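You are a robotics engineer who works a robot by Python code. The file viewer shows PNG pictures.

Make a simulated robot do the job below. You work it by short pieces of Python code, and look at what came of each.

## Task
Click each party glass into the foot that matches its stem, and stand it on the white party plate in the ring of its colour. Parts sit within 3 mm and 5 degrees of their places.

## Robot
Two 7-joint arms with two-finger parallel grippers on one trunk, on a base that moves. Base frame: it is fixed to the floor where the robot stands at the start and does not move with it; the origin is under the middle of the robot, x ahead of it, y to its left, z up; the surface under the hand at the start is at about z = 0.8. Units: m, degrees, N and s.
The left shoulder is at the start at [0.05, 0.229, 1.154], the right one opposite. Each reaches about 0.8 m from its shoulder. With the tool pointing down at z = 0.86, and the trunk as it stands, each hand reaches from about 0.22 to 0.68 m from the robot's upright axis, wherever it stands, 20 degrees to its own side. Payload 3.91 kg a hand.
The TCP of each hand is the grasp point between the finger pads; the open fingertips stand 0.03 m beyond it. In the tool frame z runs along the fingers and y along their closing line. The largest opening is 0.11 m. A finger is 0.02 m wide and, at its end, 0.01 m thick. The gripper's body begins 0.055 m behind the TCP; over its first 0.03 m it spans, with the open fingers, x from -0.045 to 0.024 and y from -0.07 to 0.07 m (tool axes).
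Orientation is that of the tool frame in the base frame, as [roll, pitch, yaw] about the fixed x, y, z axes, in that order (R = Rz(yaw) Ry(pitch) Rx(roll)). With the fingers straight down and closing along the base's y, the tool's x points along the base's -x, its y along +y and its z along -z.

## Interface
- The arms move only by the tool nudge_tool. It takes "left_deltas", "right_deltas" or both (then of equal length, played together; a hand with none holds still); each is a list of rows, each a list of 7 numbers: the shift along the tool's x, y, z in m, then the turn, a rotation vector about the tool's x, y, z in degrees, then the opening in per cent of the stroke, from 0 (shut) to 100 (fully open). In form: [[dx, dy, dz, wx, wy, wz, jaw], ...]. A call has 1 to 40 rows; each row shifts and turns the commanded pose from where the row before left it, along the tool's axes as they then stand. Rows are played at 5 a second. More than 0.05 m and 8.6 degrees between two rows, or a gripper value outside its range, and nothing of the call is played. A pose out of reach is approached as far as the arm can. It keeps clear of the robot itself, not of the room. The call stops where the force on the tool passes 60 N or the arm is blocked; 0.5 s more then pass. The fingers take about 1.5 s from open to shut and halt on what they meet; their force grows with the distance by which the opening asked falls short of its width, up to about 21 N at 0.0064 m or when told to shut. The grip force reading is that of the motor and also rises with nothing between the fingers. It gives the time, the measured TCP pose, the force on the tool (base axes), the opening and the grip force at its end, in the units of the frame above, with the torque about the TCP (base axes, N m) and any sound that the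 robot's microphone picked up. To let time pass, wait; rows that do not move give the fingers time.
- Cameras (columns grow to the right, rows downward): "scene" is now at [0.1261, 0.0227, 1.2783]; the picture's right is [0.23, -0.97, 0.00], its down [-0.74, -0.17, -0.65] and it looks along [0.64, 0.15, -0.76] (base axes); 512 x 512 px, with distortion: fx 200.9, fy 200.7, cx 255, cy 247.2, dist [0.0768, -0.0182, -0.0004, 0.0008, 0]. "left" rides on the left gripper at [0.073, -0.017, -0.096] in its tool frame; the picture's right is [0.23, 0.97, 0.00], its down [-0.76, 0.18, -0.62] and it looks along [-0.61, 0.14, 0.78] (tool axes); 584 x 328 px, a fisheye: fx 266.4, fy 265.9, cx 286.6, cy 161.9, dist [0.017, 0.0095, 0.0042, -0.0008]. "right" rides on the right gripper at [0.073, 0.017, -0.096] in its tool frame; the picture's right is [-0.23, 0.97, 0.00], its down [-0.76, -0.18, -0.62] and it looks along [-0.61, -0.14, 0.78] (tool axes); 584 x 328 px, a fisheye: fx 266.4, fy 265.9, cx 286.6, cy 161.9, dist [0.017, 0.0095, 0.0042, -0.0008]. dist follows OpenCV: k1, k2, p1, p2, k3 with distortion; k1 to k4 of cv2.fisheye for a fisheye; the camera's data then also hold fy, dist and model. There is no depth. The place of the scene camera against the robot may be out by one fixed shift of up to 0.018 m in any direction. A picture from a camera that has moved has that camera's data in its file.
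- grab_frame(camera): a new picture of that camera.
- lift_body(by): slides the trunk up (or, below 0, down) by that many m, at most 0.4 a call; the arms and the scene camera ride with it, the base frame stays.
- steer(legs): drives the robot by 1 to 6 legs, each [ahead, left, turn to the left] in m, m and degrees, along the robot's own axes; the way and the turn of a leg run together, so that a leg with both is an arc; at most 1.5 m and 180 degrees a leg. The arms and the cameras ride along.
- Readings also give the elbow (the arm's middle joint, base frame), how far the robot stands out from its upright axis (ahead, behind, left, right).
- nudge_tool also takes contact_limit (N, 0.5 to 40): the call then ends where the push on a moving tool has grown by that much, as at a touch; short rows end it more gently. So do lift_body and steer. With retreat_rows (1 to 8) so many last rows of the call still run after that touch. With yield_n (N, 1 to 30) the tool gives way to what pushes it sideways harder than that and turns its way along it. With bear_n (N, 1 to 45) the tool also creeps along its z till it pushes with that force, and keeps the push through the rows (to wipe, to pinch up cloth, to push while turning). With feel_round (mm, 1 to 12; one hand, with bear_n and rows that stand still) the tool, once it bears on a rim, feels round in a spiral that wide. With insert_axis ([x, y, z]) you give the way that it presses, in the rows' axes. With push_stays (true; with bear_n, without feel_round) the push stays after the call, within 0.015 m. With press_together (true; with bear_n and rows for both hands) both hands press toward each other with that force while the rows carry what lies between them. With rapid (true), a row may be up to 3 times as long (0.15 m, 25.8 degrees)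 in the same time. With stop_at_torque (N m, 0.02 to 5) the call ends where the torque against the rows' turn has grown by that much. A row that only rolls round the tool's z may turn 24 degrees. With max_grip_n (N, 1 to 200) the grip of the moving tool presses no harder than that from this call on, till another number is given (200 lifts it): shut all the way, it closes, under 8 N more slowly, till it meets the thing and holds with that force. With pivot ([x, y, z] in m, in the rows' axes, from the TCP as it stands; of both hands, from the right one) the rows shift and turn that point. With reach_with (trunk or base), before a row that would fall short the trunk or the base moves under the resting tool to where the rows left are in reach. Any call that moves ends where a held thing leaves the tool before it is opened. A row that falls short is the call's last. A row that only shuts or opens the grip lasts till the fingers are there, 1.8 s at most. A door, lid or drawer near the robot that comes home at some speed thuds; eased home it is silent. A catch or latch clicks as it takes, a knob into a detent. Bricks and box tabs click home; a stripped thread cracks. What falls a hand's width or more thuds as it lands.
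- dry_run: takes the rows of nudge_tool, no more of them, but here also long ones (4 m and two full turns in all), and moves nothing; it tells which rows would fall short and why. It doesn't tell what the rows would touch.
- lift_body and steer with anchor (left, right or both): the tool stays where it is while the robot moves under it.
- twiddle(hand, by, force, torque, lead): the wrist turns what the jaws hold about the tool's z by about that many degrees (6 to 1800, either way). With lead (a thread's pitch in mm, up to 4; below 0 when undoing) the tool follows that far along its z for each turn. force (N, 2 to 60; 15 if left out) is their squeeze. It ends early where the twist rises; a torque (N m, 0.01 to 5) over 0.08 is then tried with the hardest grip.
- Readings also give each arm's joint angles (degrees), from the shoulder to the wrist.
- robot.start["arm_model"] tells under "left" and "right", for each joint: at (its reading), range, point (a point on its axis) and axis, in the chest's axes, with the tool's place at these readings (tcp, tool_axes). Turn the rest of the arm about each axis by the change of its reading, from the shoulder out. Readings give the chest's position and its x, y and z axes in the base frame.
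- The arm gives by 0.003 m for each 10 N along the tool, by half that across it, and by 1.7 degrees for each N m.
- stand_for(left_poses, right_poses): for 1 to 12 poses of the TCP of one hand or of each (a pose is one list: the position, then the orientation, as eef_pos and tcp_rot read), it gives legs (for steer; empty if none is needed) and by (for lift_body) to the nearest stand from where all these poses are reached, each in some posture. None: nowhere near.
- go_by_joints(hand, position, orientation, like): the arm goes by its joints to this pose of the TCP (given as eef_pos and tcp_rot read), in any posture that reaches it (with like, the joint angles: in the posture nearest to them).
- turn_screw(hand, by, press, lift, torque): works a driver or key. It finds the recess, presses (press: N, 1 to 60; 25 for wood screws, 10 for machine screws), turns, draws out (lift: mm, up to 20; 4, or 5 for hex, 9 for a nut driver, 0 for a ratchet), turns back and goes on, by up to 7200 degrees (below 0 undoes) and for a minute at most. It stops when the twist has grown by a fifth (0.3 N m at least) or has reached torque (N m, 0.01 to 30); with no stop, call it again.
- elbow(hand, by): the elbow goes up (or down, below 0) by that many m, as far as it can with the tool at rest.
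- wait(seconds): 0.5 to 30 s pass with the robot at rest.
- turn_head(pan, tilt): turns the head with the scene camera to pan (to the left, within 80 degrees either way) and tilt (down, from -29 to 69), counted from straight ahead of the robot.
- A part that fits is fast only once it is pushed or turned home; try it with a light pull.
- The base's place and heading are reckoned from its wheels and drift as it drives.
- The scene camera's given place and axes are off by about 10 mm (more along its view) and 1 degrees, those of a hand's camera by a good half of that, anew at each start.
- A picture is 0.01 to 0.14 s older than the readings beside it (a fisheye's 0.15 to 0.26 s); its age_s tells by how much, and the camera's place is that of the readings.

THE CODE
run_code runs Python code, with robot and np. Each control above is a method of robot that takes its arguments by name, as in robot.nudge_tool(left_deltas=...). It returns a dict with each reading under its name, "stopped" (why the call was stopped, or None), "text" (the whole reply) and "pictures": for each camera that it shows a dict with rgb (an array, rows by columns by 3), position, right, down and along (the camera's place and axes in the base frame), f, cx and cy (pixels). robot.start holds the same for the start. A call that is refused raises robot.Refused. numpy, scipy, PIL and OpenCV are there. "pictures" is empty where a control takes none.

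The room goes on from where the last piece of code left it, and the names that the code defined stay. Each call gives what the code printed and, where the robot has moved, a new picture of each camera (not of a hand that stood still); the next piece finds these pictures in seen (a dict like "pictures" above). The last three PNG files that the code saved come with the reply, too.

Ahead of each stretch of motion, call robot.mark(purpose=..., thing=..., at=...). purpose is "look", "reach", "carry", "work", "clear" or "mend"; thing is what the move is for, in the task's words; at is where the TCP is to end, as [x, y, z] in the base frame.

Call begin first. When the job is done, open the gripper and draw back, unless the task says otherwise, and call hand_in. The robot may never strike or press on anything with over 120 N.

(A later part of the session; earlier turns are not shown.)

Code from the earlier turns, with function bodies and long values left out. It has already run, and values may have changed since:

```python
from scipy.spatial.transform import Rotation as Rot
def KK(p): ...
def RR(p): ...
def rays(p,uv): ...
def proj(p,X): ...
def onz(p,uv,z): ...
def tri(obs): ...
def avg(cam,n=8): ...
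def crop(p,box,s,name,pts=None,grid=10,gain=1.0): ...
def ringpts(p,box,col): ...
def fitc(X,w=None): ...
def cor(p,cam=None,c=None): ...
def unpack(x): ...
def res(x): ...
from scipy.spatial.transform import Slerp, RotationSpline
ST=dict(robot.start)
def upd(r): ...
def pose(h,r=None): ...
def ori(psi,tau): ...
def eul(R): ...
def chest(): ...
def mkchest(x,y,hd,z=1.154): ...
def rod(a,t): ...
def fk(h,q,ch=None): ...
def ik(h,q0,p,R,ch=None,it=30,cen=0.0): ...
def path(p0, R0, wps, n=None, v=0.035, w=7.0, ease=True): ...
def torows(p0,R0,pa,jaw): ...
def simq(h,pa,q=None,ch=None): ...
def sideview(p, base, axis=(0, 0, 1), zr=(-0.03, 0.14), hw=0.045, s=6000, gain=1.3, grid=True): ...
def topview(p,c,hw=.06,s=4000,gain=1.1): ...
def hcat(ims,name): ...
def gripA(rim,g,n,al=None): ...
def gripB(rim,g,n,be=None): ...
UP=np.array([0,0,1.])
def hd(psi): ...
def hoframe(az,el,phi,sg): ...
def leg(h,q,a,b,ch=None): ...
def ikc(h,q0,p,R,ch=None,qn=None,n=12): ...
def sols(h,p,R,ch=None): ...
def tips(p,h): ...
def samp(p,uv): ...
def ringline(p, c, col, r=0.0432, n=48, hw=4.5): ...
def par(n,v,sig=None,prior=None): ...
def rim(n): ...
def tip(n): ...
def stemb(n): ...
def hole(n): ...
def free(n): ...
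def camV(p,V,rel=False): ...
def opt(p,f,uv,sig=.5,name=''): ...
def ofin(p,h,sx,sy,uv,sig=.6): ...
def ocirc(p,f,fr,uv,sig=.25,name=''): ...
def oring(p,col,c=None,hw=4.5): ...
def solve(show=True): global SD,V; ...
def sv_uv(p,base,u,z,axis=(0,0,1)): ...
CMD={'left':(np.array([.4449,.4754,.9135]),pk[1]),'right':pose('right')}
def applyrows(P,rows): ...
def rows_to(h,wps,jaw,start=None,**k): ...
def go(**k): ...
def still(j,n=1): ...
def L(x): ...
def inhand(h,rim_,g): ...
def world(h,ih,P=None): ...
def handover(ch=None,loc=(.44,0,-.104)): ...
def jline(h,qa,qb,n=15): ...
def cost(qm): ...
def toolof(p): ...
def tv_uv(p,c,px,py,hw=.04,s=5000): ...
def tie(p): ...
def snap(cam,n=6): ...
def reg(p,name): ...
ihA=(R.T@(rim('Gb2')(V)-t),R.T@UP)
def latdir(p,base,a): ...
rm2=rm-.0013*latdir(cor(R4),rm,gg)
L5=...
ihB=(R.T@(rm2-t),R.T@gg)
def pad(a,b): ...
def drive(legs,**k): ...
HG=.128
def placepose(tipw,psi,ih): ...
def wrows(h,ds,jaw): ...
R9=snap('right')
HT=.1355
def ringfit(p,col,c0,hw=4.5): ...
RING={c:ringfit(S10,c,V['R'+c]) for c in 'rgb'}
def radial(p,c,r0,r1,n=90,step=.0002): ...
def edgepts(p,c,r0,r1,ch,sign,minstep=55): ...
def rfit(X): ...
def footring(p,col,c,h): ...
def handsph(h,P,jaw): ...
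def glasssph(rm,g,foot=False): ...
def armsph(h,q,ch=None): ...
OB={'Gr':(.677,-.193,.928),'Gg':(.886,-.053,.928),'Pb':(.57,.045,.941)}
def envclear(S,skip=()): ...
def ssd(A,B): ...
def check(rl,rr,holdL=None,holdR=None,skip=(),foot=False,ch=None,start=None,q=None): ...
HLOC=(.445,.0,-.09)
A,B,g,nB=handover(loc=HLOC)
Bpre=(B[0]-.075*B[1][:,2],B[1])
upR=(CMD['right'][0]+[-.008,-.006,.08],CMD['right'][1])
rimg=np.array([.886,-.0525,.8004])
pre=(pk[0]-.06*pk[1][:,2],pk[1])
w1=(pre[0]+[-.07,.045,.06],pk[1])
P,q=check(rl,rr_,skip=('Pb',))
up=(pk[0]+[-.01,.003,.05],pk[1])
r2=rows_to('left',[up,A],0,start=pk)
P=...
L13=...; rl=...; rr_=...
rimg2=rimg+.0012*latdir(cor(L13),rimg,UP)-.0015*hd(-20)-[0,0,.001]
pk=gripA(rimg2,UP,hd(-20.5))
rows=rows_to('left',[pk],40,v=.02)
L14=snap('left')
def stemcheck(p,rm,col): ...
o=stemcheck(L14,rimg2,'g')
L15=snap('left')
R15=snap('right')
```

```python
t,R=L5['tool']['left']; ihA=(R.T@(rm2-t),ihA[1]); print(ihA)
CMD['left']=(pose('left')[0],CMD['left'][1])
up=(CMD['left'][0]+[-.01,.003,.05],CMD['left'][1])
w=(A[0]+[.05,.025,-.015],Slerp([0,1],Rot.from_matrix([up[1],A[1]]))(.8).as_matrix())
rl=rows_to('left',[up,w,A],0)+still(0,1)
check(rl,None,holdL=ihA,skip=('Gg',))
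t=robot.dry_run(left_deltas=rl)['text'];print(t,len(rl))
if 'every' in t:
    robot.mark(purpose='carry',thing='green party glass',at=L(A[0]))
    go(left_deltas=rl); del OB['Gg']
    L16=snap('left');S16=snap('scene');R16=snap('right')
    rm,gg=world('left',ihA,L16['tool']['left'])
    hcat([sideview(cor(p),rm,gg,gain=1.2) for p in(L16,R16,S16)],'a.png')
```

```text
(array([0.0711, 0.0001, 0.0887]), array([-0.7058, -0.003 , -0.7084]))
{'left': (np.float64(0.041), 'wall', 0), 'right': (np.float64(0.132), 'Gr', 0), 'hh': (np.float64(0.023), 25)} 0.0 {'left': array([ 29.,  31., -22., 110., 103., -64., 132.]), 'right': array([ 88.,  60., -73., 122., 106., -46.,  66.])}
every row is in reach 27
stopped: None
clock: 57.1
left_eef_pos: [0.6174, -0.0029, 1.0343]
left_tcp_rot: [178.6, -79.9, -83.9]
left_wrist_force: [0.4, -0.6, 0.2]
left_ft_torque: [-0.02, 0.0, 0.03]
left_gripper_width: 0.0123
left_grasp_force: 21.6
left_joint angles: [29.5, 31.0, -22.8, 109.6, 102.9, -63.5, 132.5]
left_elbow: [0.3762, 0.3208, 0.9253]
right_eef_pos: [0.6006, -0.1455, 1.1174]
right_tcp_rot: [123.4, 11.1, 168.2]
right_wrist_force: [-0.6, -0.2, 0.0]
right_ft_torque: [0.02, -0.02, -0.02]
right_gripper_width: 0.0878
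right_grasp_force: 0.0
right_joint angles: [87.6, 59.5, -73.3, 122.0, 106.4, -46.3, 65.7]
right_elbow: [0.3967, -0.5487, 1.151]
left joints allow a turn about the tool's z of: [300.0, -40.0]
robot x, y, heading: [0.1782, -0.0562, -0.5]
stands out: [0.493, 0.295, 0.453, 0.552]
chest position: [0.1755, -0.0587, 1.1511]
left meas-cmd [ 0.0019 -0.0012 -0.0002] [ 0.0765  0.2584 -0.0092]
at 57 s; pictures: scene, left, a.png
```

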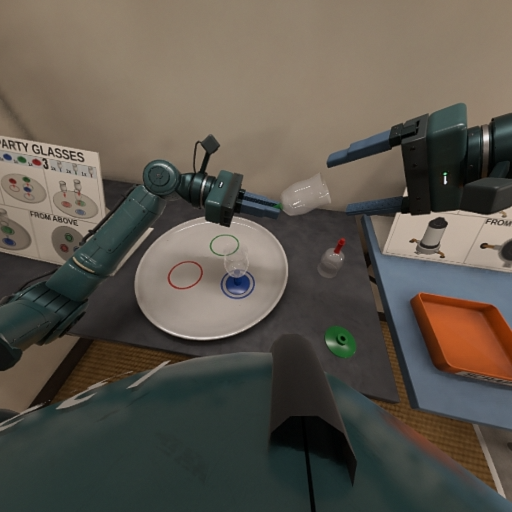

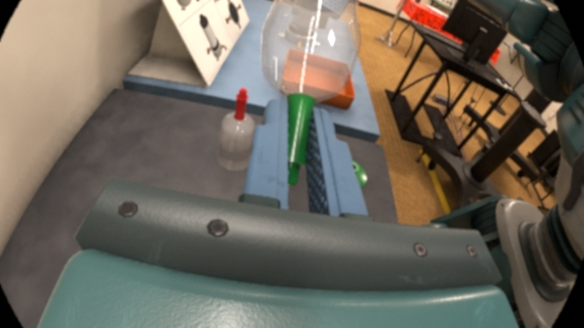

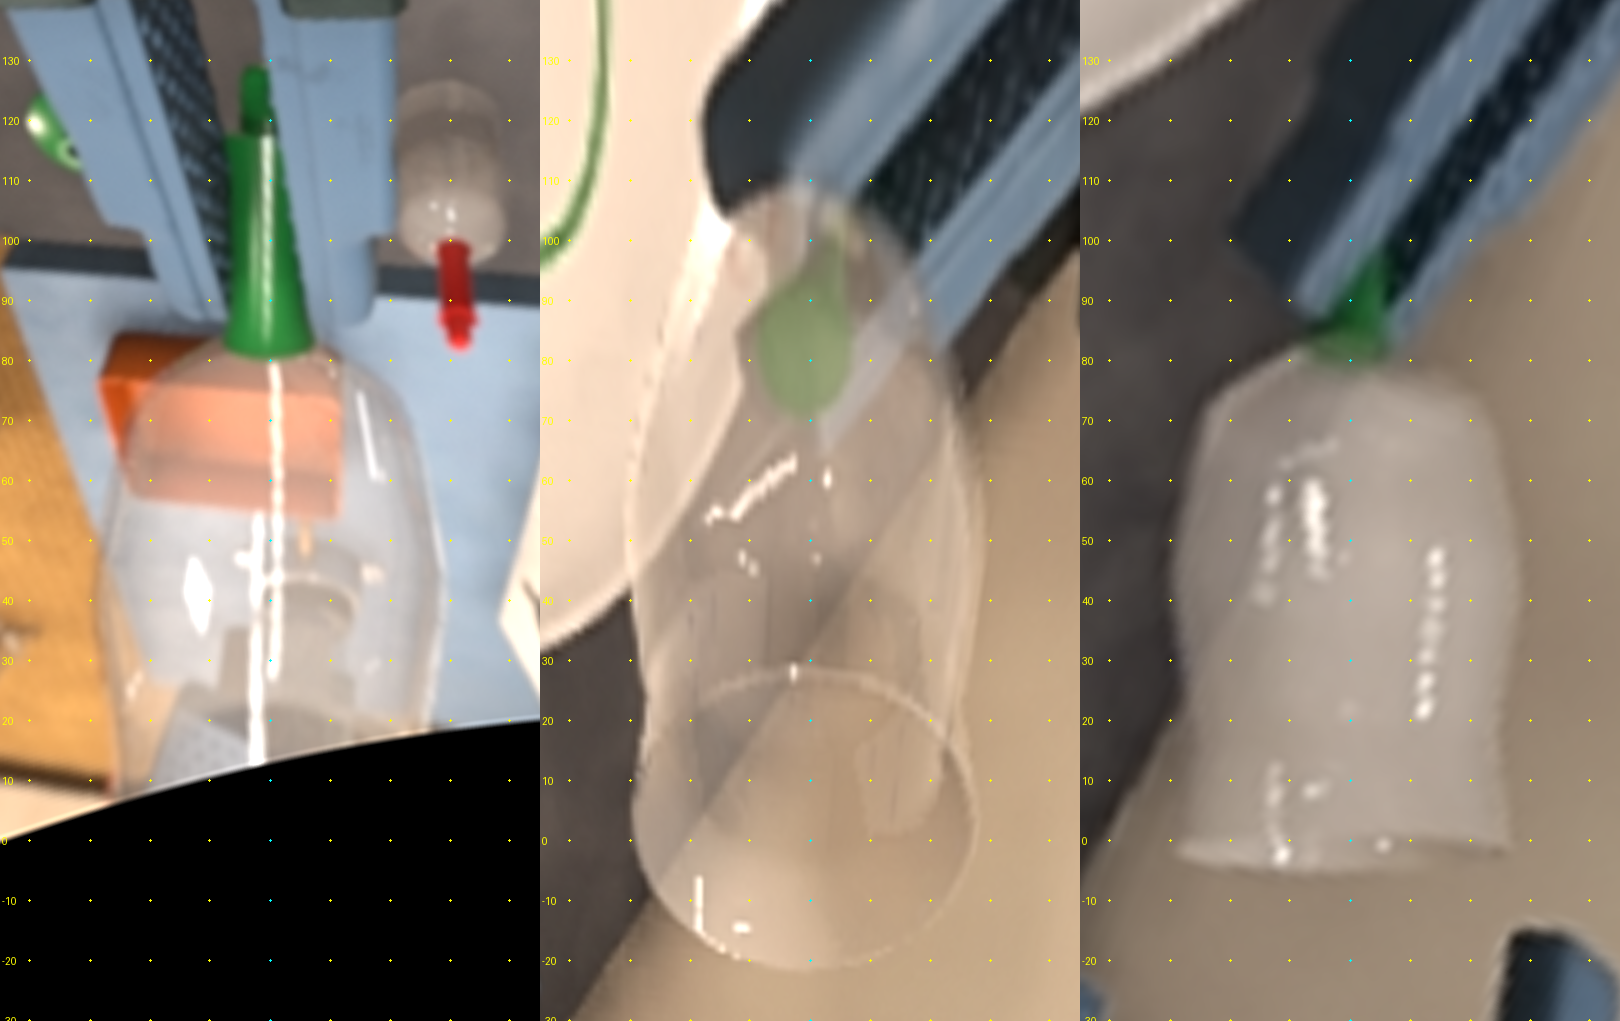

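```python
gg/=np.linalg.norm(gg)
n_=nB-(nB@gg)*gg;n_/=np.linalg.norm(n_)
rm2=rm-.0008*latdir(cor(R16),rm,gg)-.0012*gg-.001*n_
B=gripB(rm2,gg,n_)
print(CMD['right'][0]-R16['tool']['right'][0])
CMD['right']=(.5*(CMD['right'][0]+R16['tool']['right'][0]),CMD['right'][1])
rows=rows_to('right',[B],72,v=.02)+still(0,2)
t=robot.dry_run(right_deltas=rows)['text'];print(t)
if 'every' in t:
    robot.mark(purpose='reach',thing='green party glass',at=L(B[0]))
    go(right_deltas=rows)
    L17=snap('left');S17=snap('scene');R17=snap('right')
    hcat([sideview(cor(p),rm2,gg,gain=1.2) for p in(L17,R17,S17)],'a.png')
```

```text
[0.0012 0.0019 0.0001]
every row is in reach
stopped: None
clock: 59.8
left_eef_pos: [0.6173, -0.0031, 1.0344]
left_tcp_rot: [179.1, -80.0, -84.5]
left_wrist_force: [-0.5, -0.2, -0.4]
left_mean force: [-1.03, -0.26, 0.0]
left_ft_torque: [-0.02, 0.02, -0.03]
left_gripper_width: 0.0125
left_grasp_force: 21.0
left_joint angles: [29.7, 31.0, -22.7, 109.6, 103.1, -63.6, 132.6]
left_elbow: [0.3782, 0.3204, 0.9249]
right_eef_pos: [0.6242, -0.0867, 1.0769]
right_tcp_rot: [123.1, 11.0, 168.2]
right_wrist_force: [1.8, 0.0, 0.3]
right_mean force: [0.77, 0.08, 0.22]
right_ft_torque: [0.03, 0.0, 0.0]
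right_gripper_width: 0.0546
right_grasp_force: 20.7
right_joint angles: [86.9, 48.4, -80.7, 117.1, 94.9, -39.6, 72.7]
right_elbow: [0.4429, -0.506, 1.1428]
right joints allow a turn about the tool's z of: [100.0, -240.0]
robot x, y, heading: [0.1782, -0.0562, -0.5]
stands out: [0.493, 0.295, 0.452, 0.51]
chest position: [0.1767, -0.0597, 1.1497]
right meas-cmd [0.0004 0.0001 0.0011] [0.1737 0.2487 0.1127]
at 60 s; pictures: scene, right, a.png
```

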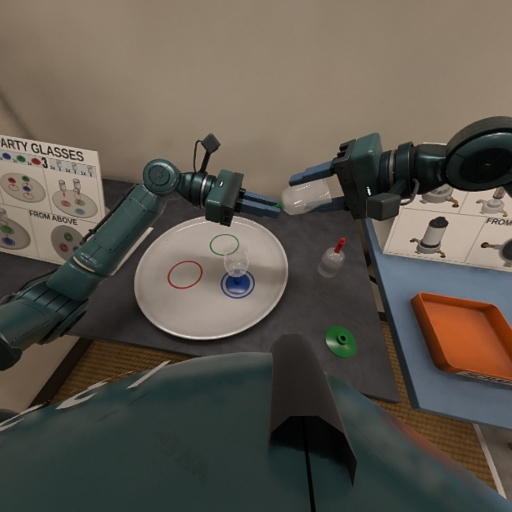

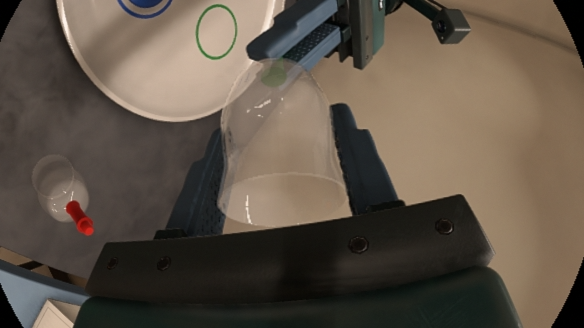

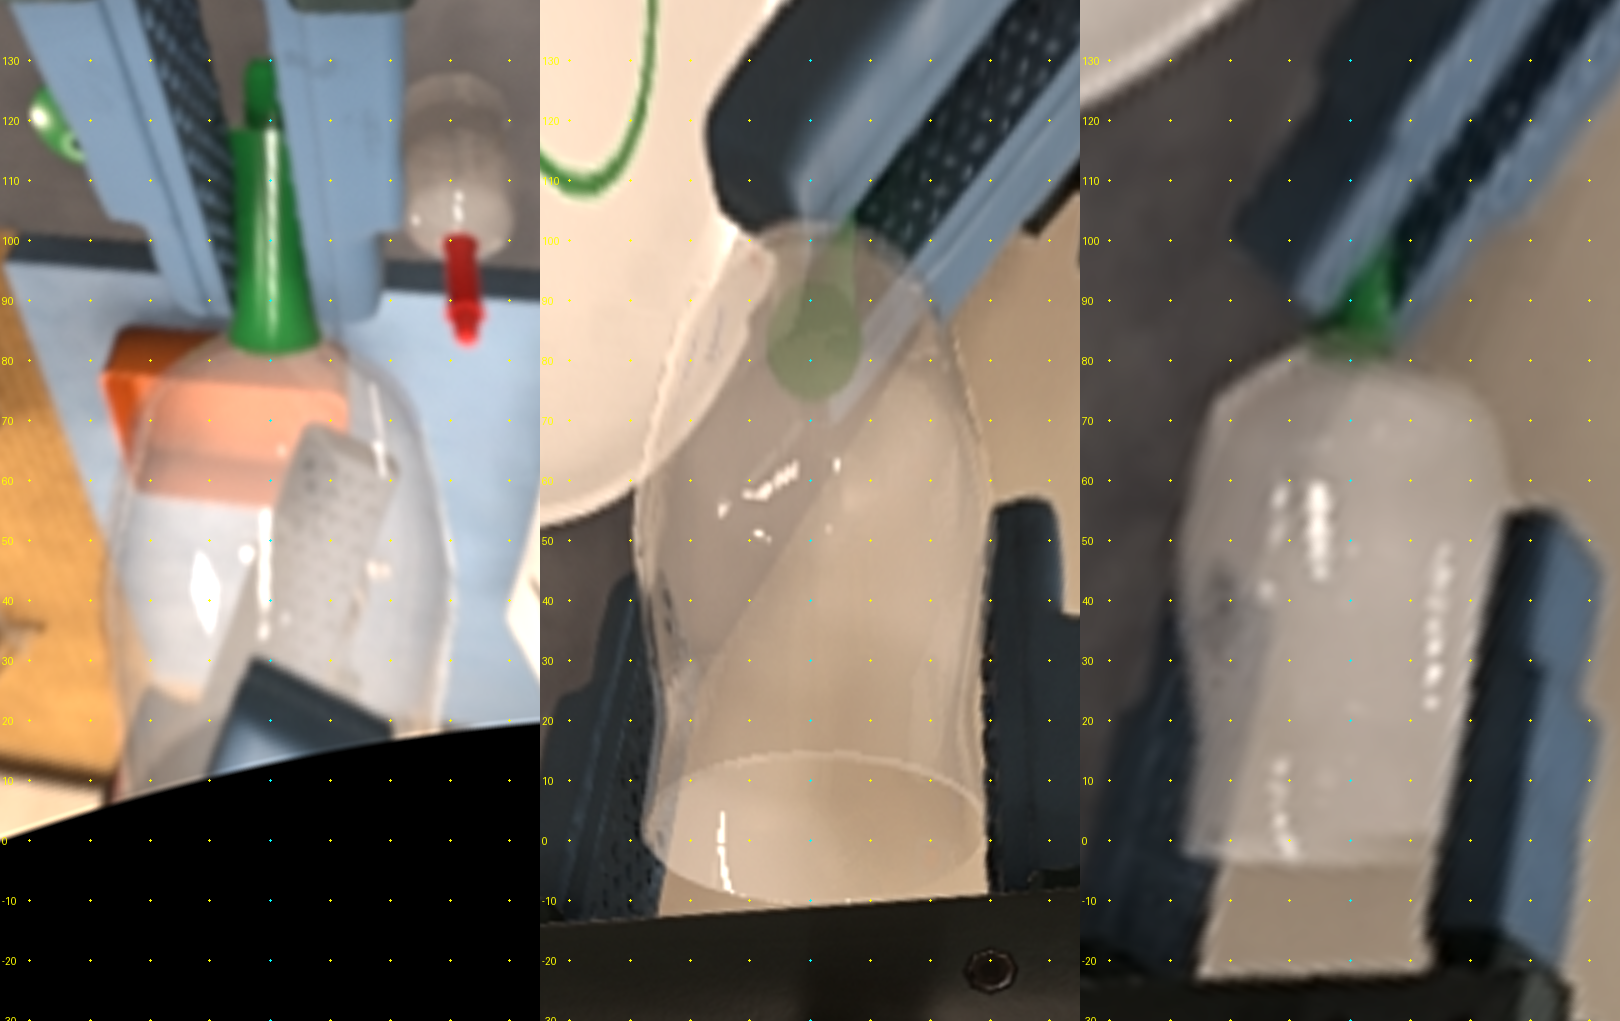

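```python
ihB_blue=ihB
t,R=R17['tool']['right']; ihB=(R.T@(rm2+.0005*n_-t),R.T@gg); print(ihB,np.degrees(np.arctan2(ihB[1][0],ihB[1][2])))
ihB[0][1]=0;ihB[1][1]=0
H=np.array([.4847,-.2165,.8198])
back=(CMD['left'][0]-.05*CMD['left'][1][:,2],CMD['left'][1])
wait_=(np.array([.53,.23,1.085]),ori(-45,48))
rl=still(40,2)+rows_to('left',[back,wait_],40)
for psi in(30,50,70,90):
    tgt=placepose(H+[0,0,.012],psi,ihB);mid=(tgt[0]+[.01,.01,.045],tgt[1])
    rr_=still(0,5)+rows_to('right',[mid,tgt],0);a,b=pad(rl,rr_)
    print(psi,len(a),robot.dry_run(left_deltas=a,right_deltas=b)['text'])
    P,q=check(a,b,holdR=ihB)
    t2=placepose(RING['g']+[0,0,HT-HG+.012],40,ihB)
    r2=rows_to('right',[(np.array([.53,-.17,.985]),ori(psi,20)),(np.array([.66,-.04,.99]),ori((psi+40)/2,20)),(t2[0]+[0,-.03,.04],t2[1]),t2],0,start=P['right'])
    check(None,r2,holdR=ihB,foot=True,start=P,q=q)
```

```text
(array([-0.0068, -0.0007, -0.0203]), array([ 0.3386, -0.0038,  0.9409])) 19.793534043072125
30 29 right hand would fall short: row 15, 16 (row 15: joint 4 at its end (1 is at the shoulder); short by 0.013 m and 2.0 degrees; the last pose is in reach with the trunk moved by 0.1 m; with reach_with the robot looks for a place from which the rows are in reach)
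{'left': (np.float64(0.057), 'Pb', 0), 'right': (np.float64(0.076), 'Pb', 6), 'hh': (np.float64(0.008), 0)} 0.0176 {'left': array([ 11.,  50.,  30., 136.,  91., -99.,  -5.]), 'right': array([  40.,   49.,  -46.,  144.,   58., -102.,   46.])}
{'left': (np.float64(0.149), 'card', 0), 'right': (np.float64(0.036), 'Pb', 14), 'hh': (np.float64(0.095), 14)} 0.0103 {'left': array([ 11.,  50.,  30., 136.,  91., -99.,  -5.]), 'right': array([ 74., -17., -72.,  54.,  56., -80.,  26.])}
50 29 right hand would fall short: row 19 (row 19: joint 4 at its end (1 is at the shoulder); short by 0.013 m and 0.0 degrees; the last pose is in reach with the trunk moved by 0.05 m; with reach_with the robot looks for a place from which the rows are in reach)
{'left': (np.float64(0.057), 'Pb', 0), 'right': (np.float64(0.076), 'Pb', 6), 'hh': (np.float64(0.008), 0)} 0.0056 {'left': array([ 11.,  50.,  30., 136.,  91., -99.,  -5.]), 'right': array([ 53.,  60., -60., 144.,  69., -85.,  28.])}
{'left': (np.float64(0.149), 'card', 0), 'right': (np.float64(0.036), 'Pb', 14), 'hh': (np.float64(0.095), 14)} 0.0 {'left': array([ 11.,  50.,  30., 136.,  91., -99.,  -5.]), 'right': array([ 76., -16., -76.,  54.,  59., -79.,  27.])}
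70 29 every row is in reach
{'left': (np.float64(0.057), 'Pb', 0), 'right': (np.float64(0.076), 'Pb', 6), 'hh': (np.float64(0.008), 0)} 0.0 {'left': array([ 11.,  50.,  30., 136.,  91., -99.,  -5.]), 'right': array([ 83.,  65., -91., 141.,  80., -68.,   6.])}
{'left': (np.float64(0.149), 'card', 0), 'right': (np.float64(0.036), 'Pb', 14), 'hh': (np.float64(0.095), 14)} 0.0 {'left': array([ 11.,  50.,  30., 136.,  91., -99.,  -5.]), 'right': array([ 86., -15., -93.,  54.,  78., -69.,  31.])}
90 29 every row is in reach
{'left': (np.float64(0.057), 'Pb', 0), 'right': (np.float64(0.075), 'Pb', 7), 'hh': (np.float64(0.008), 0)} 0.0 {'left': array([ 11.,  50.,  30., 136.,  91., -99.,  -5.]), 'right': array([ 79.,  64., -86., 137.,  89., -71., -19.])}
{'left': (np.float64(0.149), 'card', 0), 'right': (np.float64(0.036), 'Pb', 14), 'hh': (np.float64(0.095), 14)} 0.0 {'left': array([ 11.,  50.,  30., 136.,  91., -99.,  -5.]), 'right': array([ 86., -15., -92.,  54.,  77., -70.,  31.])}
at 60 s; pictures: scene
```

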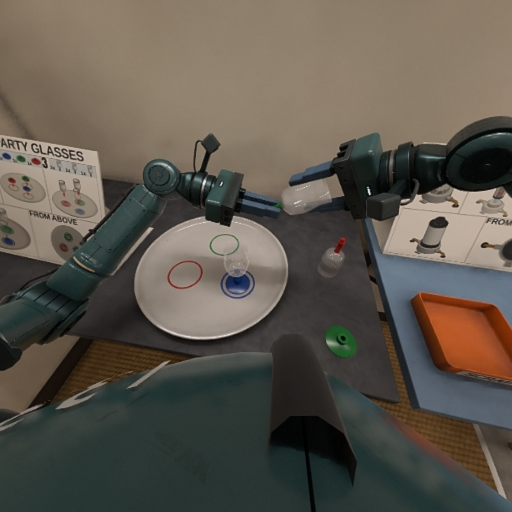

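```python
tgt=placepose(H+[0,0,.013],78,ihB);mid=(tgt[0]+[.01,.01,.045],tgt[1])
rr_=still(0,5)+rows_to('right',[mid,tgt],0)+still(0,1)
best=None
for wp in([.53,.23,1.085],[.55,.26,1.06],[.52,.28,1.05]):
    wait_=(np.array(wp),ori(-45,48));rl=still(40,2)+rows_to('left',[back,wait_],40);a,b=pad(rl,rr_)
    P,q=check(a,b,holdR=ihB);print(fk('left',q['left'])[2][3])
wait_=(np.array([.55,.25,1.07]),ori(-45,48));rl=still(40,2)+rows_to('left',[back,wait_],40);a,b=pad(rl,rr_)
check(a,b,holdR=ihB)
t=robot.dry_run(left_deltas=a,right_deltas=b)['text'];print(t)
if 'every' in t:
    robot.mark(purpose='carry',thing='green party glass to the green foot',at=L(tgt[0]))
    go(left_deltas=a,right_deltas=b)
    L18=snap('left');S18=snap('scene');R18=snap('right')
    rm,gg=world('right',ihB,R18['tool']['right']);print(rm+HG*gg,gg)
    hcat([sideview(cor(R18),rm,gg,s=5000),topview(cor(R18),H,hw=.04,s=8000,gain=1.4)],'a.png')
    hcat([sideview(cor(p),H,zr=(-.04,.14),s=5000) for p in(L18,S18)],'b.png')
```

```text
{'left': (np.float64(0.057), 'Pb', 0), 'right': (np.float64(0.076), 'Pb', 6), 'hh': (np.float64(0.008), 0)} 0.0 {'left': array([ 11.,  50.,  30., 136.,  91., -99.,  -5.]), 'right': array([ 82.,  65., -89., 140.,  84., -69.,  -4.])}
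[0.2821 0.4117 0.9635]
{'left': (np.float64(0.057), 'Pb', 0), 'right': (np.float64(0.076), 'Pb', 6), 'hh': (np.float64(0.008), 0)} 0.0 {'left': array([  5.,  49.,  32., 130.,  89., -96., -15.]), 'right': array([ 82.,  65., -89., 140.,  84., -69.,  -4.])}
[0.264  0.4094 0.9563]
{'left': (np.float64(0.057), 'Pb', 0), 'right': (np.float64(0.076), 'Pb', 6), 'hh': (np.float64(0.008), 0)} 0.0 {'left': array([  -2.,   45.,   42.,  132.,   92., -101.,  -19.]), 'right': array([ 82.,  65., -89., 140.,  84., -69.,  -4.])}
[0.2381 0.3964 0.9384]
{'left': (np.float64(0.057), 'Pb', 0), 'right': (np.float64(0.076), 'Pb', 6), 'hh': (np.float64(0.008), 0)} 0.0 {'left': array([  8.,  50.,  30., 131.,  90., -96., -12.]), 'right': array([ 82.,  65., -89., 140.,  84., -69.,  -4.])}
every row is in reach
stopped: None
clock: 66.4
left_eef_pos: [0.5529, 0.2485, 1.0693]
left_tcp_rot: [-179.4, 47.8, 135.9]
left_wrist_force: [0.3, -0.4, -0.3]
left_ft_torque: [0.02, -0.01, 0.0]
left_gripper_width: 0.0446
left_grasp_force: 0.0
left_joint angles: [7.2, 52.1, 28.4, 130.7, 89.8, -93.3, -10.8]
left_elbow: [0.2687, 0.4182, 0.9734]
right_eef_pos: [0.4853, -0.214, 0.9391]
right_tcp_rot: [180.0, 19.8, -101.9]
right_wrist_force: [-0.7, -0.5, 0.8]
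right_ft_torque: [-0.01, 0.0, -0.02]
right_gripper_width: 0.0531
right_grasp_force: 18.4
right_joint angles: [80.1, 64.7, -87.5, 139.3, 83.8, -69.3, -4.1]
right_elbow: [0.3697, -0.5604, 1.1264]
left joints allow a turn about the tool's z of: [160.0, -180.0]
right joints allow a turn about the tool's z of: [170.0, -160.0]
robot x, y, heading: [0.1782, -0.0562, -0.5]
stands out: [0.418, 0.295, 0.55, 0.558]
chest position: [0.1763, -0.0588, 1.1507]
left meas-cmd [ 0.0029 -0.0015 -0.0007] [-0.1464  0.4247  0.4548]
right meas-cmd [ 0.0005  0.002  -0.0003] [ 0.0063 -0.0013  0.1   ]
[ 0.4852 -0.2142  0.8325] [-0.0006 -0.0003 -1.    ]
at 66 s; pictures: scene, right, left, a.png, b.png
```

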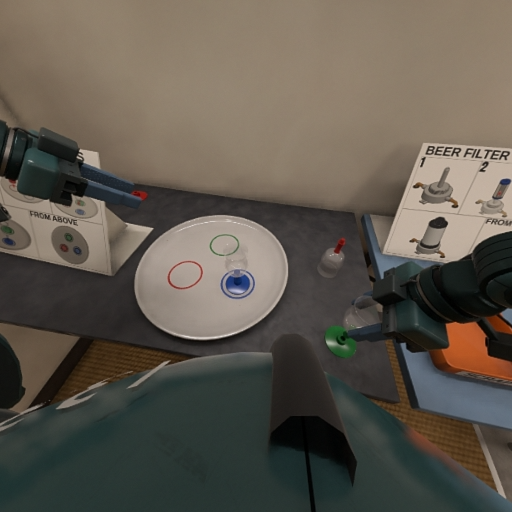

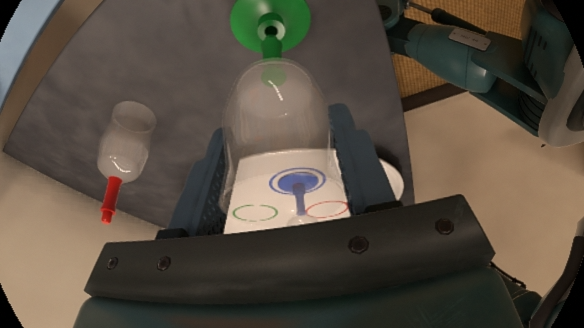

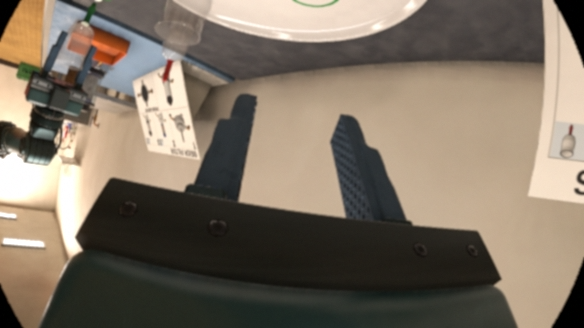

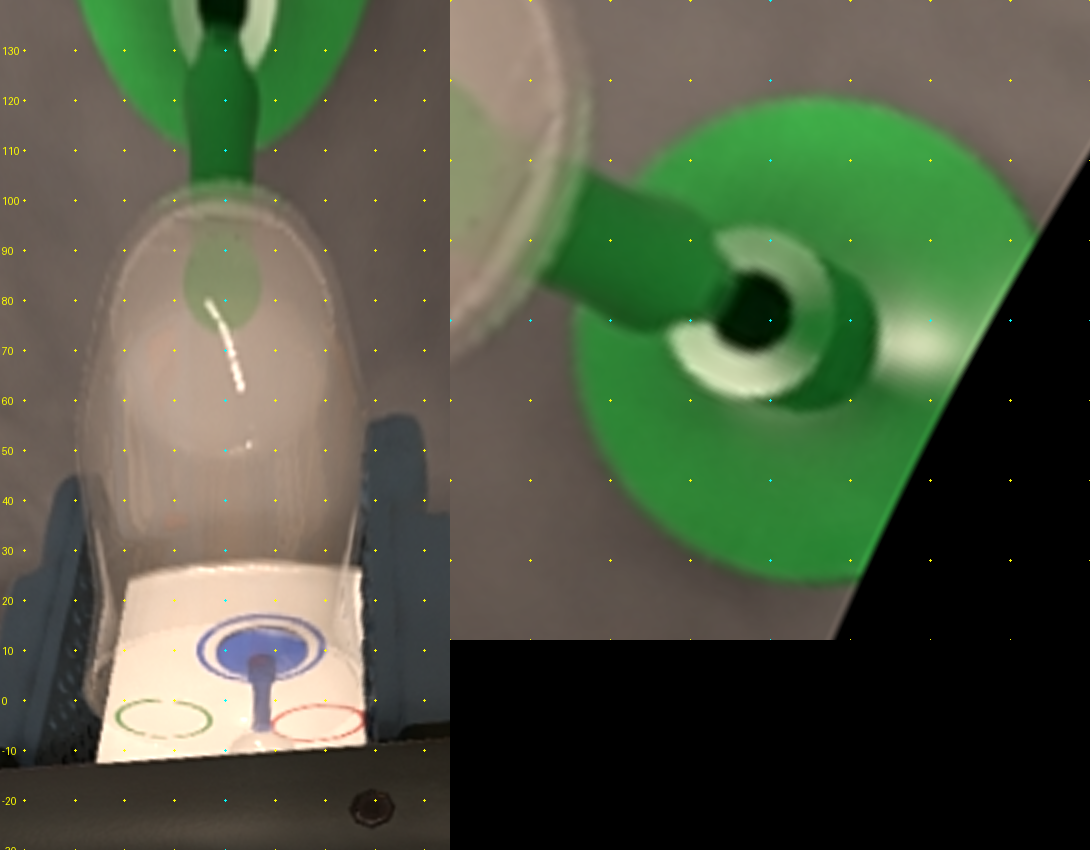

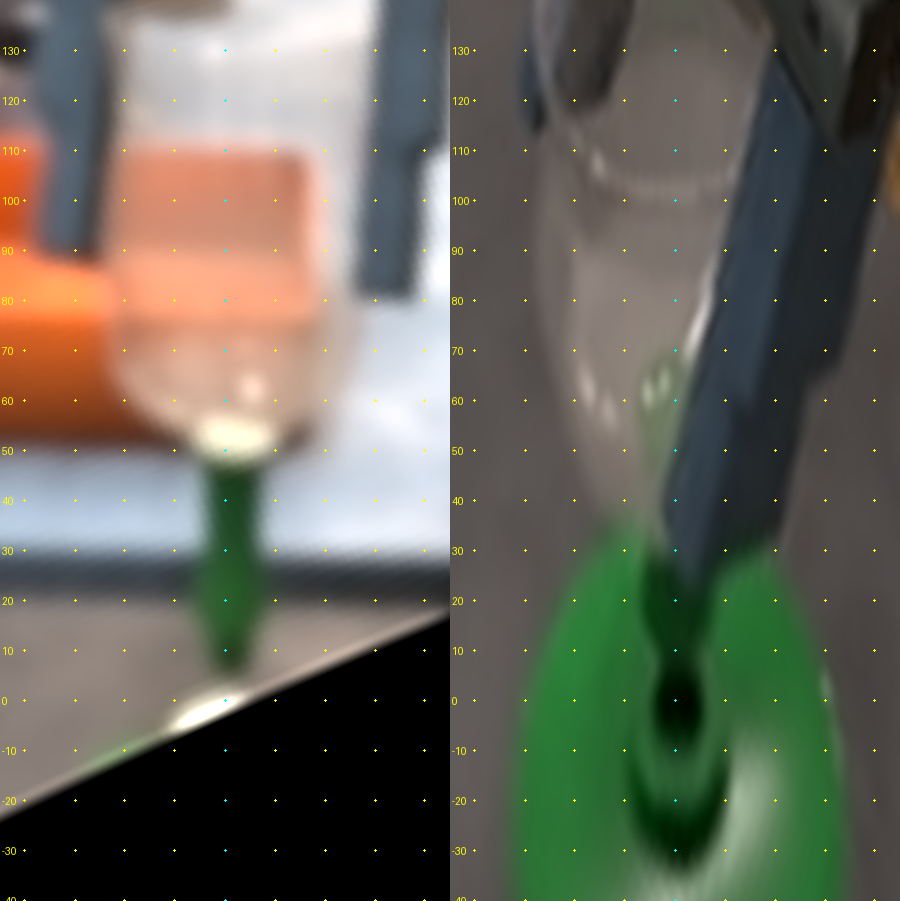

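```python
robot.mark(purpose='work',thing='green party glass into the green foot',at=[.485,-.215,.917])
rows=wrows('right',[[-.0002,-.0003,-.004],[-.0002,-.0002,-.004],[0,0,-.003]]+[[0,0,-.0016]]*12,0)
c=applyrows(CMD['right'],rows)
r=go(right_deltas=rows,contact_limit=16)
if not r['stopped']: CMD['right']=c
L19=snap('left');S19=snap('scene');R19=snap('right')
hcat([crop(R19,(230,0,320,90),8,None,gain=1.4)]+[sideview(cor(p),H,zr=(-.04,.14),s=5000) for p in(L19,S19)],'b.png')
crop(R19,(360,0,584,200),5,'a.png',gain=1.8,grid=20)
```

```text
stopped: stopped in row 15 (right hand): the force on the tool changed by as much as was asked; the commanded pose now lies on the row's line, as far along as the tool got
clock: 70.1
left_eef_pos: [0.5527, 0.2485, 1.0689]
left_tcp_rot: [-179.2, 47.7, 136.1]
left_wrist_force: [-1.1, 0.8, -0.1]
left_ft_torque: [-0.03, -0.01, 0.0]
left_gripper_width: 0.0446
left_grasp_force: 0.1
left_joint angles: [7.2, 52.1, 28.4, 130.7, 89.8, -93.3, -10.7]
left_elbow: [0.2687, 0.4182, 0.9734]
right_eef_pos: [0.4857, -0.2151, 0.916]
right_tcp_rot: [-179.9, 19.8, -101.9]
right_wrist_force: [0.3, -0.9, 1.2]
right_ft_torque: [0.01, 0.01, 0.02]
right_gripper_width: 0.0531
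right_grasp_force: 17.6
right_joint angles: [76.8, 64.5, -89.2, 138.5, 79.4, -67.2, -4.5]
right_elbow: [0.3713, -0.5601, 1.1145]
right joints allow a turn about the tool's z of: [170.0, -170.0]
robot x, y, heading: [0.1782, -0.0562, -0.5]
stands out: [0.418, 0.295, 0.55, 0.557]
chest position: [0.1762, -0.0587, 1.1506]
heard: snap
stopped in row 15 (right hand): the force on the tool changed by as much as was asked; the commanded pose now lies on the row's line, as far along as the tool got
right meas-cmd [0.0013 0.0014 0.0068] [-0.0132 -0.0934  0.0661]
at 70 s; pictures: scene, right, b.png, a.png
```

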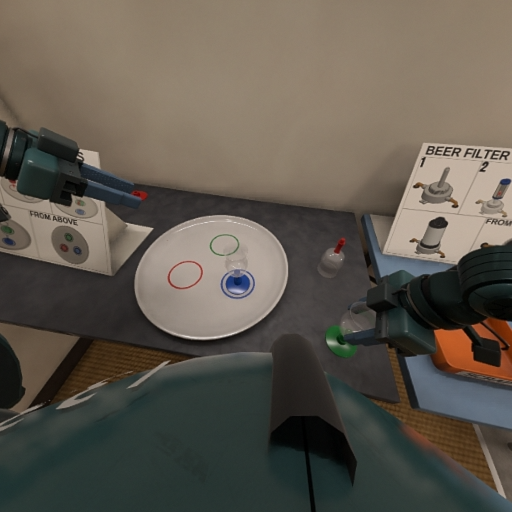

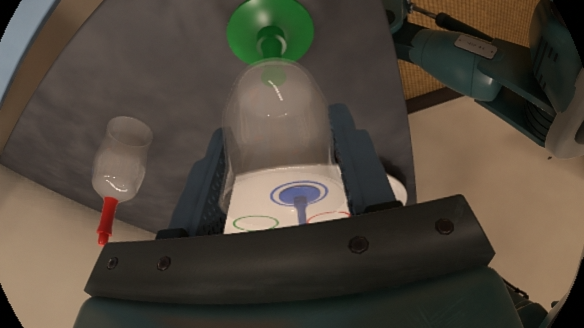

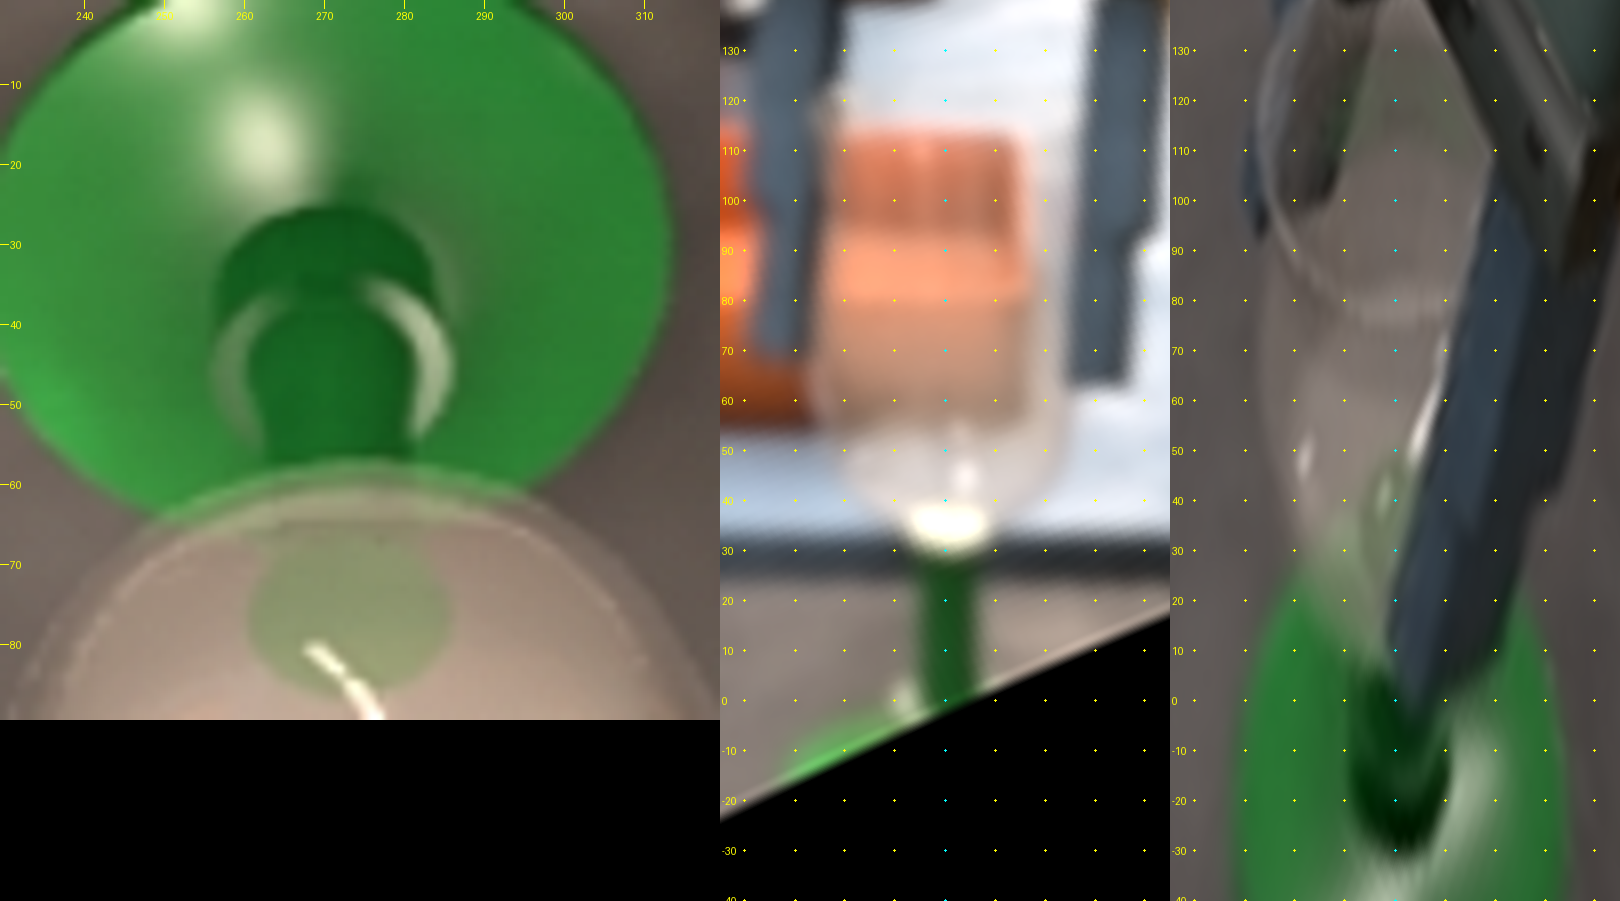

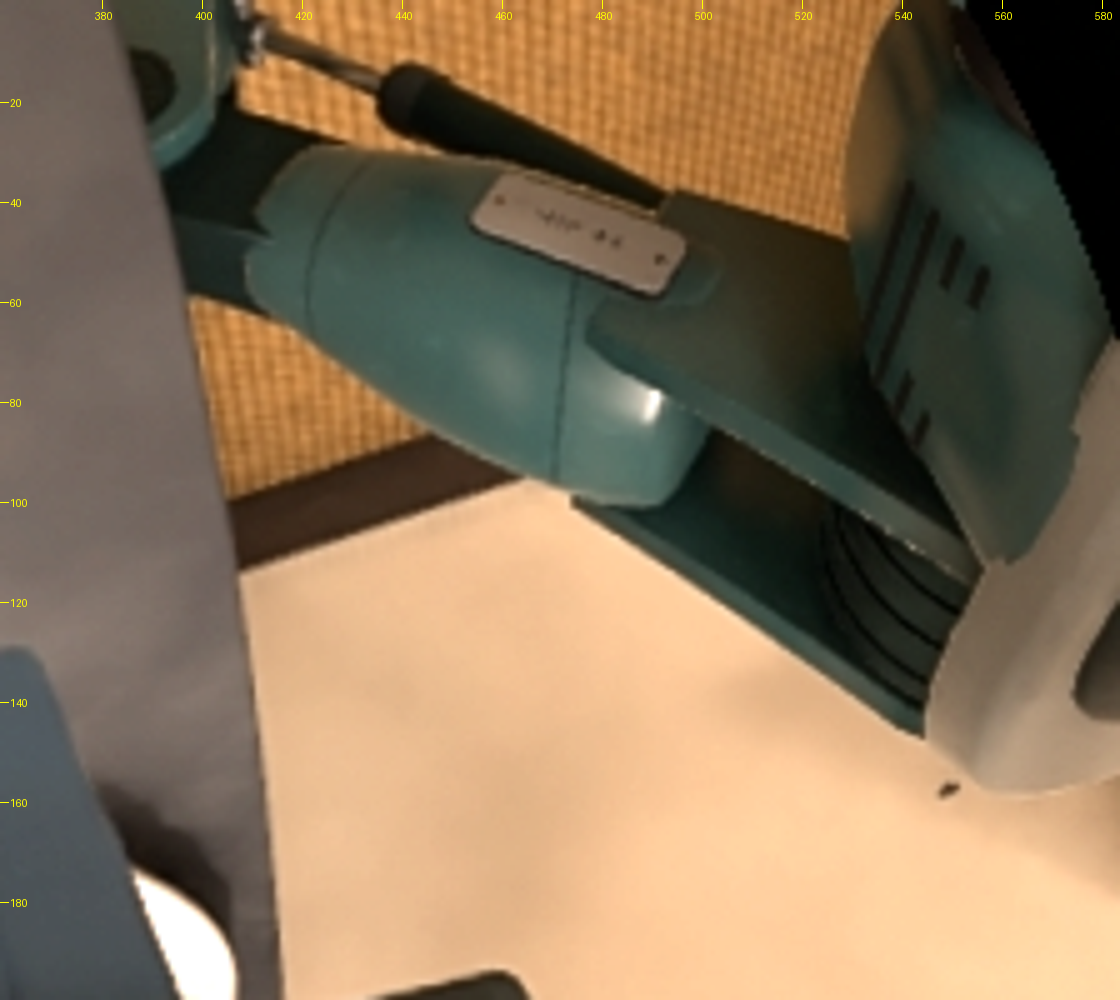

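```python
robot.mark(purpose='work',thing='green party glass, light pull on its foot',at=[.486,-.215,.936])
r=go(right_deltas=wrows('right',[[0,0,.004],[0,0,.008],[0,0,.01]],0))
R20=snap('right')
hcat([crop(R19,(220,0,320,90),7,None,gain=1.4),crop(R20,(220,0,320,90),7,None,gain=1.4)],'b.png')
q=cor(R19)
for uv in[(545,146),(562,159),(583,154),(560,112),(529,35)]:
    d=rays(q,uv)[0];print(uv,[q['position']+d*(y-q['position'][1])/d[1] for y in(0.03,-.06,-.15)])
q=cor(L16)
for uv in[(494,215),(503,260),(520,305)]:
    d=rays(q,uv)[0];print(uv,[q['position']+d*(z-q['position'][2])/d[2] for z in(.85,.88,.91)])
```

```text
stopped: None
clock: 71.2
left_eef_pos: [0.5528, 0.2484, 1.0689]
left_tcp_rot: [-179.2, 47.7, 136.1]
left_wrist_force: [0.0, -0.4, 0.3]
left_ft_torque: [-0.03, -0.04, 0.01]
left_gripper_width: 0.0446
left_grasp_force: 0.0
left_joint angles: [7.1, 52.1, 28.4, 130.7, 89.8, -93.3, -10.7]
left_elbow: [0.2687, 0.4182, 0.9734]
right_eef_pos: [0.4857, -0.2135, 0.9383]
right_tcp_rot: [180.0, 19.8, -101.9]
right_wrist_force: [-0.2, -0.6, 0.3]
right_ft_torque: [-0.02, 0.01, -0.02]
right_gripper_width: 0.0531
right_grasp_force: 17.2
right_joint angles: [79.3, 64.5, -86.8, 139.2, 83.5, -69.5, -4.1]
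right_elbow: [0.3706, -0.5606, 1.1221]
right joints allow a turn about the tool's z of: [170.0, -160.0]
robot x, y, heading: [0.1782, -0.0562, -0.5]
stands out: [0.418, 0.295, 0.55, 0.558]
chest position: [0.1763, -0.0588, 1.1507]
right meas-cmd [0.     0.0016 0.0003] [0.0194 0.0921 0.0339]
(545, 146) [array([0.1915, 0.03  , 0.8526]), array([ 0.2579, -0.06  ,  0.887 ]), array([ 0.3242, -0.15  ,  0.9214])]
(562, 159) [array([0.1755, 0.03  , 0.8794]), array([ 0.2461, -0.06  ,  0.9068]), array([ 0.3166, -0.15  ,  0.9341])]
(583, 154) [array([0.1352, 0.03  , 0.8843]), array([ 0.2164, -0.06  ,  0.9103]), array([ 0.2975, -0.15  ,  0.9364])]
(560, 112) [array([0.1295, 0.03  , 0.8096]), array([ 0.2122, -0.06  ,  0.8553]), array([ 0.2949, -0.15  ,  0.901 ])]
(529, 35) [array([0.0637, 0.03  , 0.6343]), array([ 0.1637, -0.06  ,  0.7261]), array([ 0.2637, -0.15  ,  0.818 ])]
(494, 215) [array([ 0.1978, -0.1573,  0.85  ]), array([ 0.246 , -0.1306,  0.88  ]), array([ 0.2941, -0.1038,  0.91  ])]
(503, 260) [array([ 0.2135, -0.0637,  0.85  ]), array([ 0.2599, -0.0474,  0.88  ]), array([ 0.3063, -0.031 ,  0.91  ])]
(520, 305) [array([0.1943, 0.0165, 0.85  ]), array([0.2428, 0.024 , 0.88  ]), array([0.2913, 0.0314, 0.91  ])]
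at 71 s; pictures: scene, right, b.png
```

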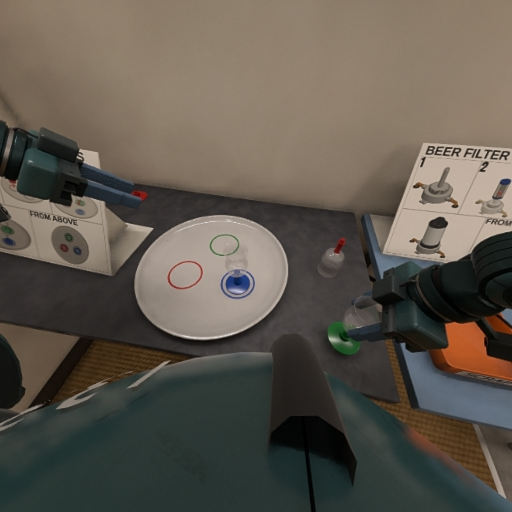

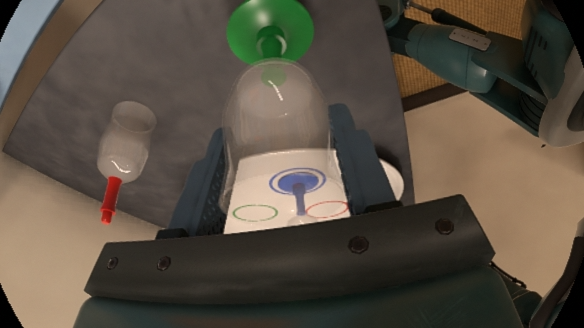

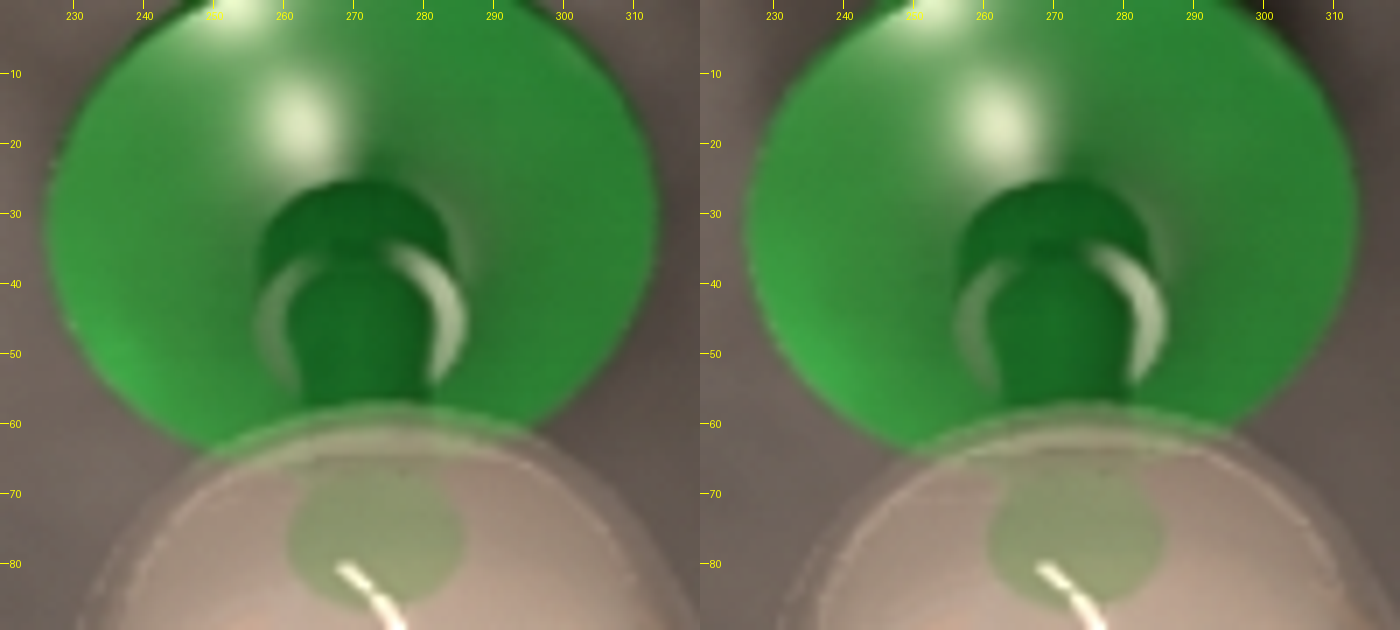

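```python
tgt=placepose(RING['g']+[.001,0,HT-HG+.013],62,ihB)
wps=[(np.array([.525,-.175,.99]),ori(75,19.8)),(np.array([.67,-.05,1.0]),ori(66,19.8)),(tgt[0]+[0,-.025,.04],tgt[1]),tgt]
rows=rows_to('right',wps,0,v=.032)+still(0,1)
check(None,rows+wrows('right',[[0,0,-.012]],0),holdR=ihB,foot=True)
t=robot.dry_run(right_deltas=rows+wrows('right',[[0,0,-.012]],0))['text'];print(t,tgt[0])
if 'every' in t:
    robot.mark(purpose='carry',thing='green party glass to the green ring',at=L(tgt[0]-[0,0,.012]))
    go(right_deltas=rows)
    S21=snap('scene');R21=snap('right');L21=snap('left')
    hcat([topview(cor(p),RING['g'],hw=.06,s=4500) for p in(R21,S21,L21)],'a.png')
    for h in(.008,.01,.012): footring(R21,'g',RING['g'],h)
```

```text
{'left': (np.float64(0.119), 'card', 0), 'right': (np.float64(0.031), 'Pb', 18), 'hh': (np.float64(0.098), 16)} 0.0 {'left': array([  7.,  52.,  28., 131.,  90., -93., -11.]), 'right': array([ 83., -14., -90.,  51.,  83., -68.,   3.])}
every row is in reach [0.6956 0.1244 0.9325]
stopped: None
clock: 74.9
left_eef_pos: [0.5528, 0.2485, 1.069]
left_tcp_rot: [-179.2, 47.7, 136.1]
left_wrist_force: [0.3, 0.9, -0.7]
left_ft_torque: [-0.04, -0.02, -0.01]
left_gripper_width: 0.0446
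left_grasp_force: 0.1
left_joint angles: [7.3, 52.2, 28.4, 130.6, 89.9, -93.4, -10.6]
left_elbow: [0.2693, 0.4214, 0.968]
right_eef_pos: [0.6947, 0.1245, 0.9337]
right_tcp_rot: [-180.0, 19.7, -118.0]
right_wrist_force: [0.4, -1.2, 1.0]
right_ft_torque: [0.0, 0.01, 0.04]
right_gripper_width: 0.0531
right_grasp_force: 17.7
right_joint angles: [84.6, -14.1, -89.1, 51.0, 83.6, -68.8, 3.0]
right_elbow: [0.5219, -0.1979, 1.1249]
right joints allow a turn about the tool's z of: [170.0, -170.0]
robot x, y, heading: [0.1782, -0.0562, -0.5]
stands out: [0.57, 0.295, 0.55, 0.295]
chest position: [0.1759, -0.0596, 1.1507]
right meas-cmd [-0.0009  0.0001  0.0012] [-0.0826  0.0439  0.    ]
right ring (array([0.6937, 0.1243, 0.0451]), np.float64(8e-05), np.int64(44)) (array([0.6939, 0.1244, 0.0404]), np.float64(9e-05), np.int64(31)) foot (array([0.6972, 0.1251, 0.0337]), np.float64(0.0001), np.int64(35)) foot-ring [0.0034 0.0008]
right ring (array([0.6937, 0.1243, 0.0451]), np.float64(8e-05), np.int64(44)) (array([0.6939, 0.1244, 0.0404]), np.float64(9e-05), np.int64(31)) foot (array([0.6965, 0.1243, 0.0334]), np.float64(0.0001), np.int64(34)) foot-ring [ 0.0027 -0.0001]
right ring (array([0.6937, 0.1243, 0.0451]), np.float64(8e-05), np.int64(44)) (array([0.6939, 0.1244, 0.0404]), np.float64(9e-05), np.int64(31)) foot (array([0.6962, 0.1237, 0.0332]), np.float64(0.00031), np.int64(34)) foot-ring [ 0.0024 -0.0006]
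at 75 s; pictures: scene, right, a.png
```

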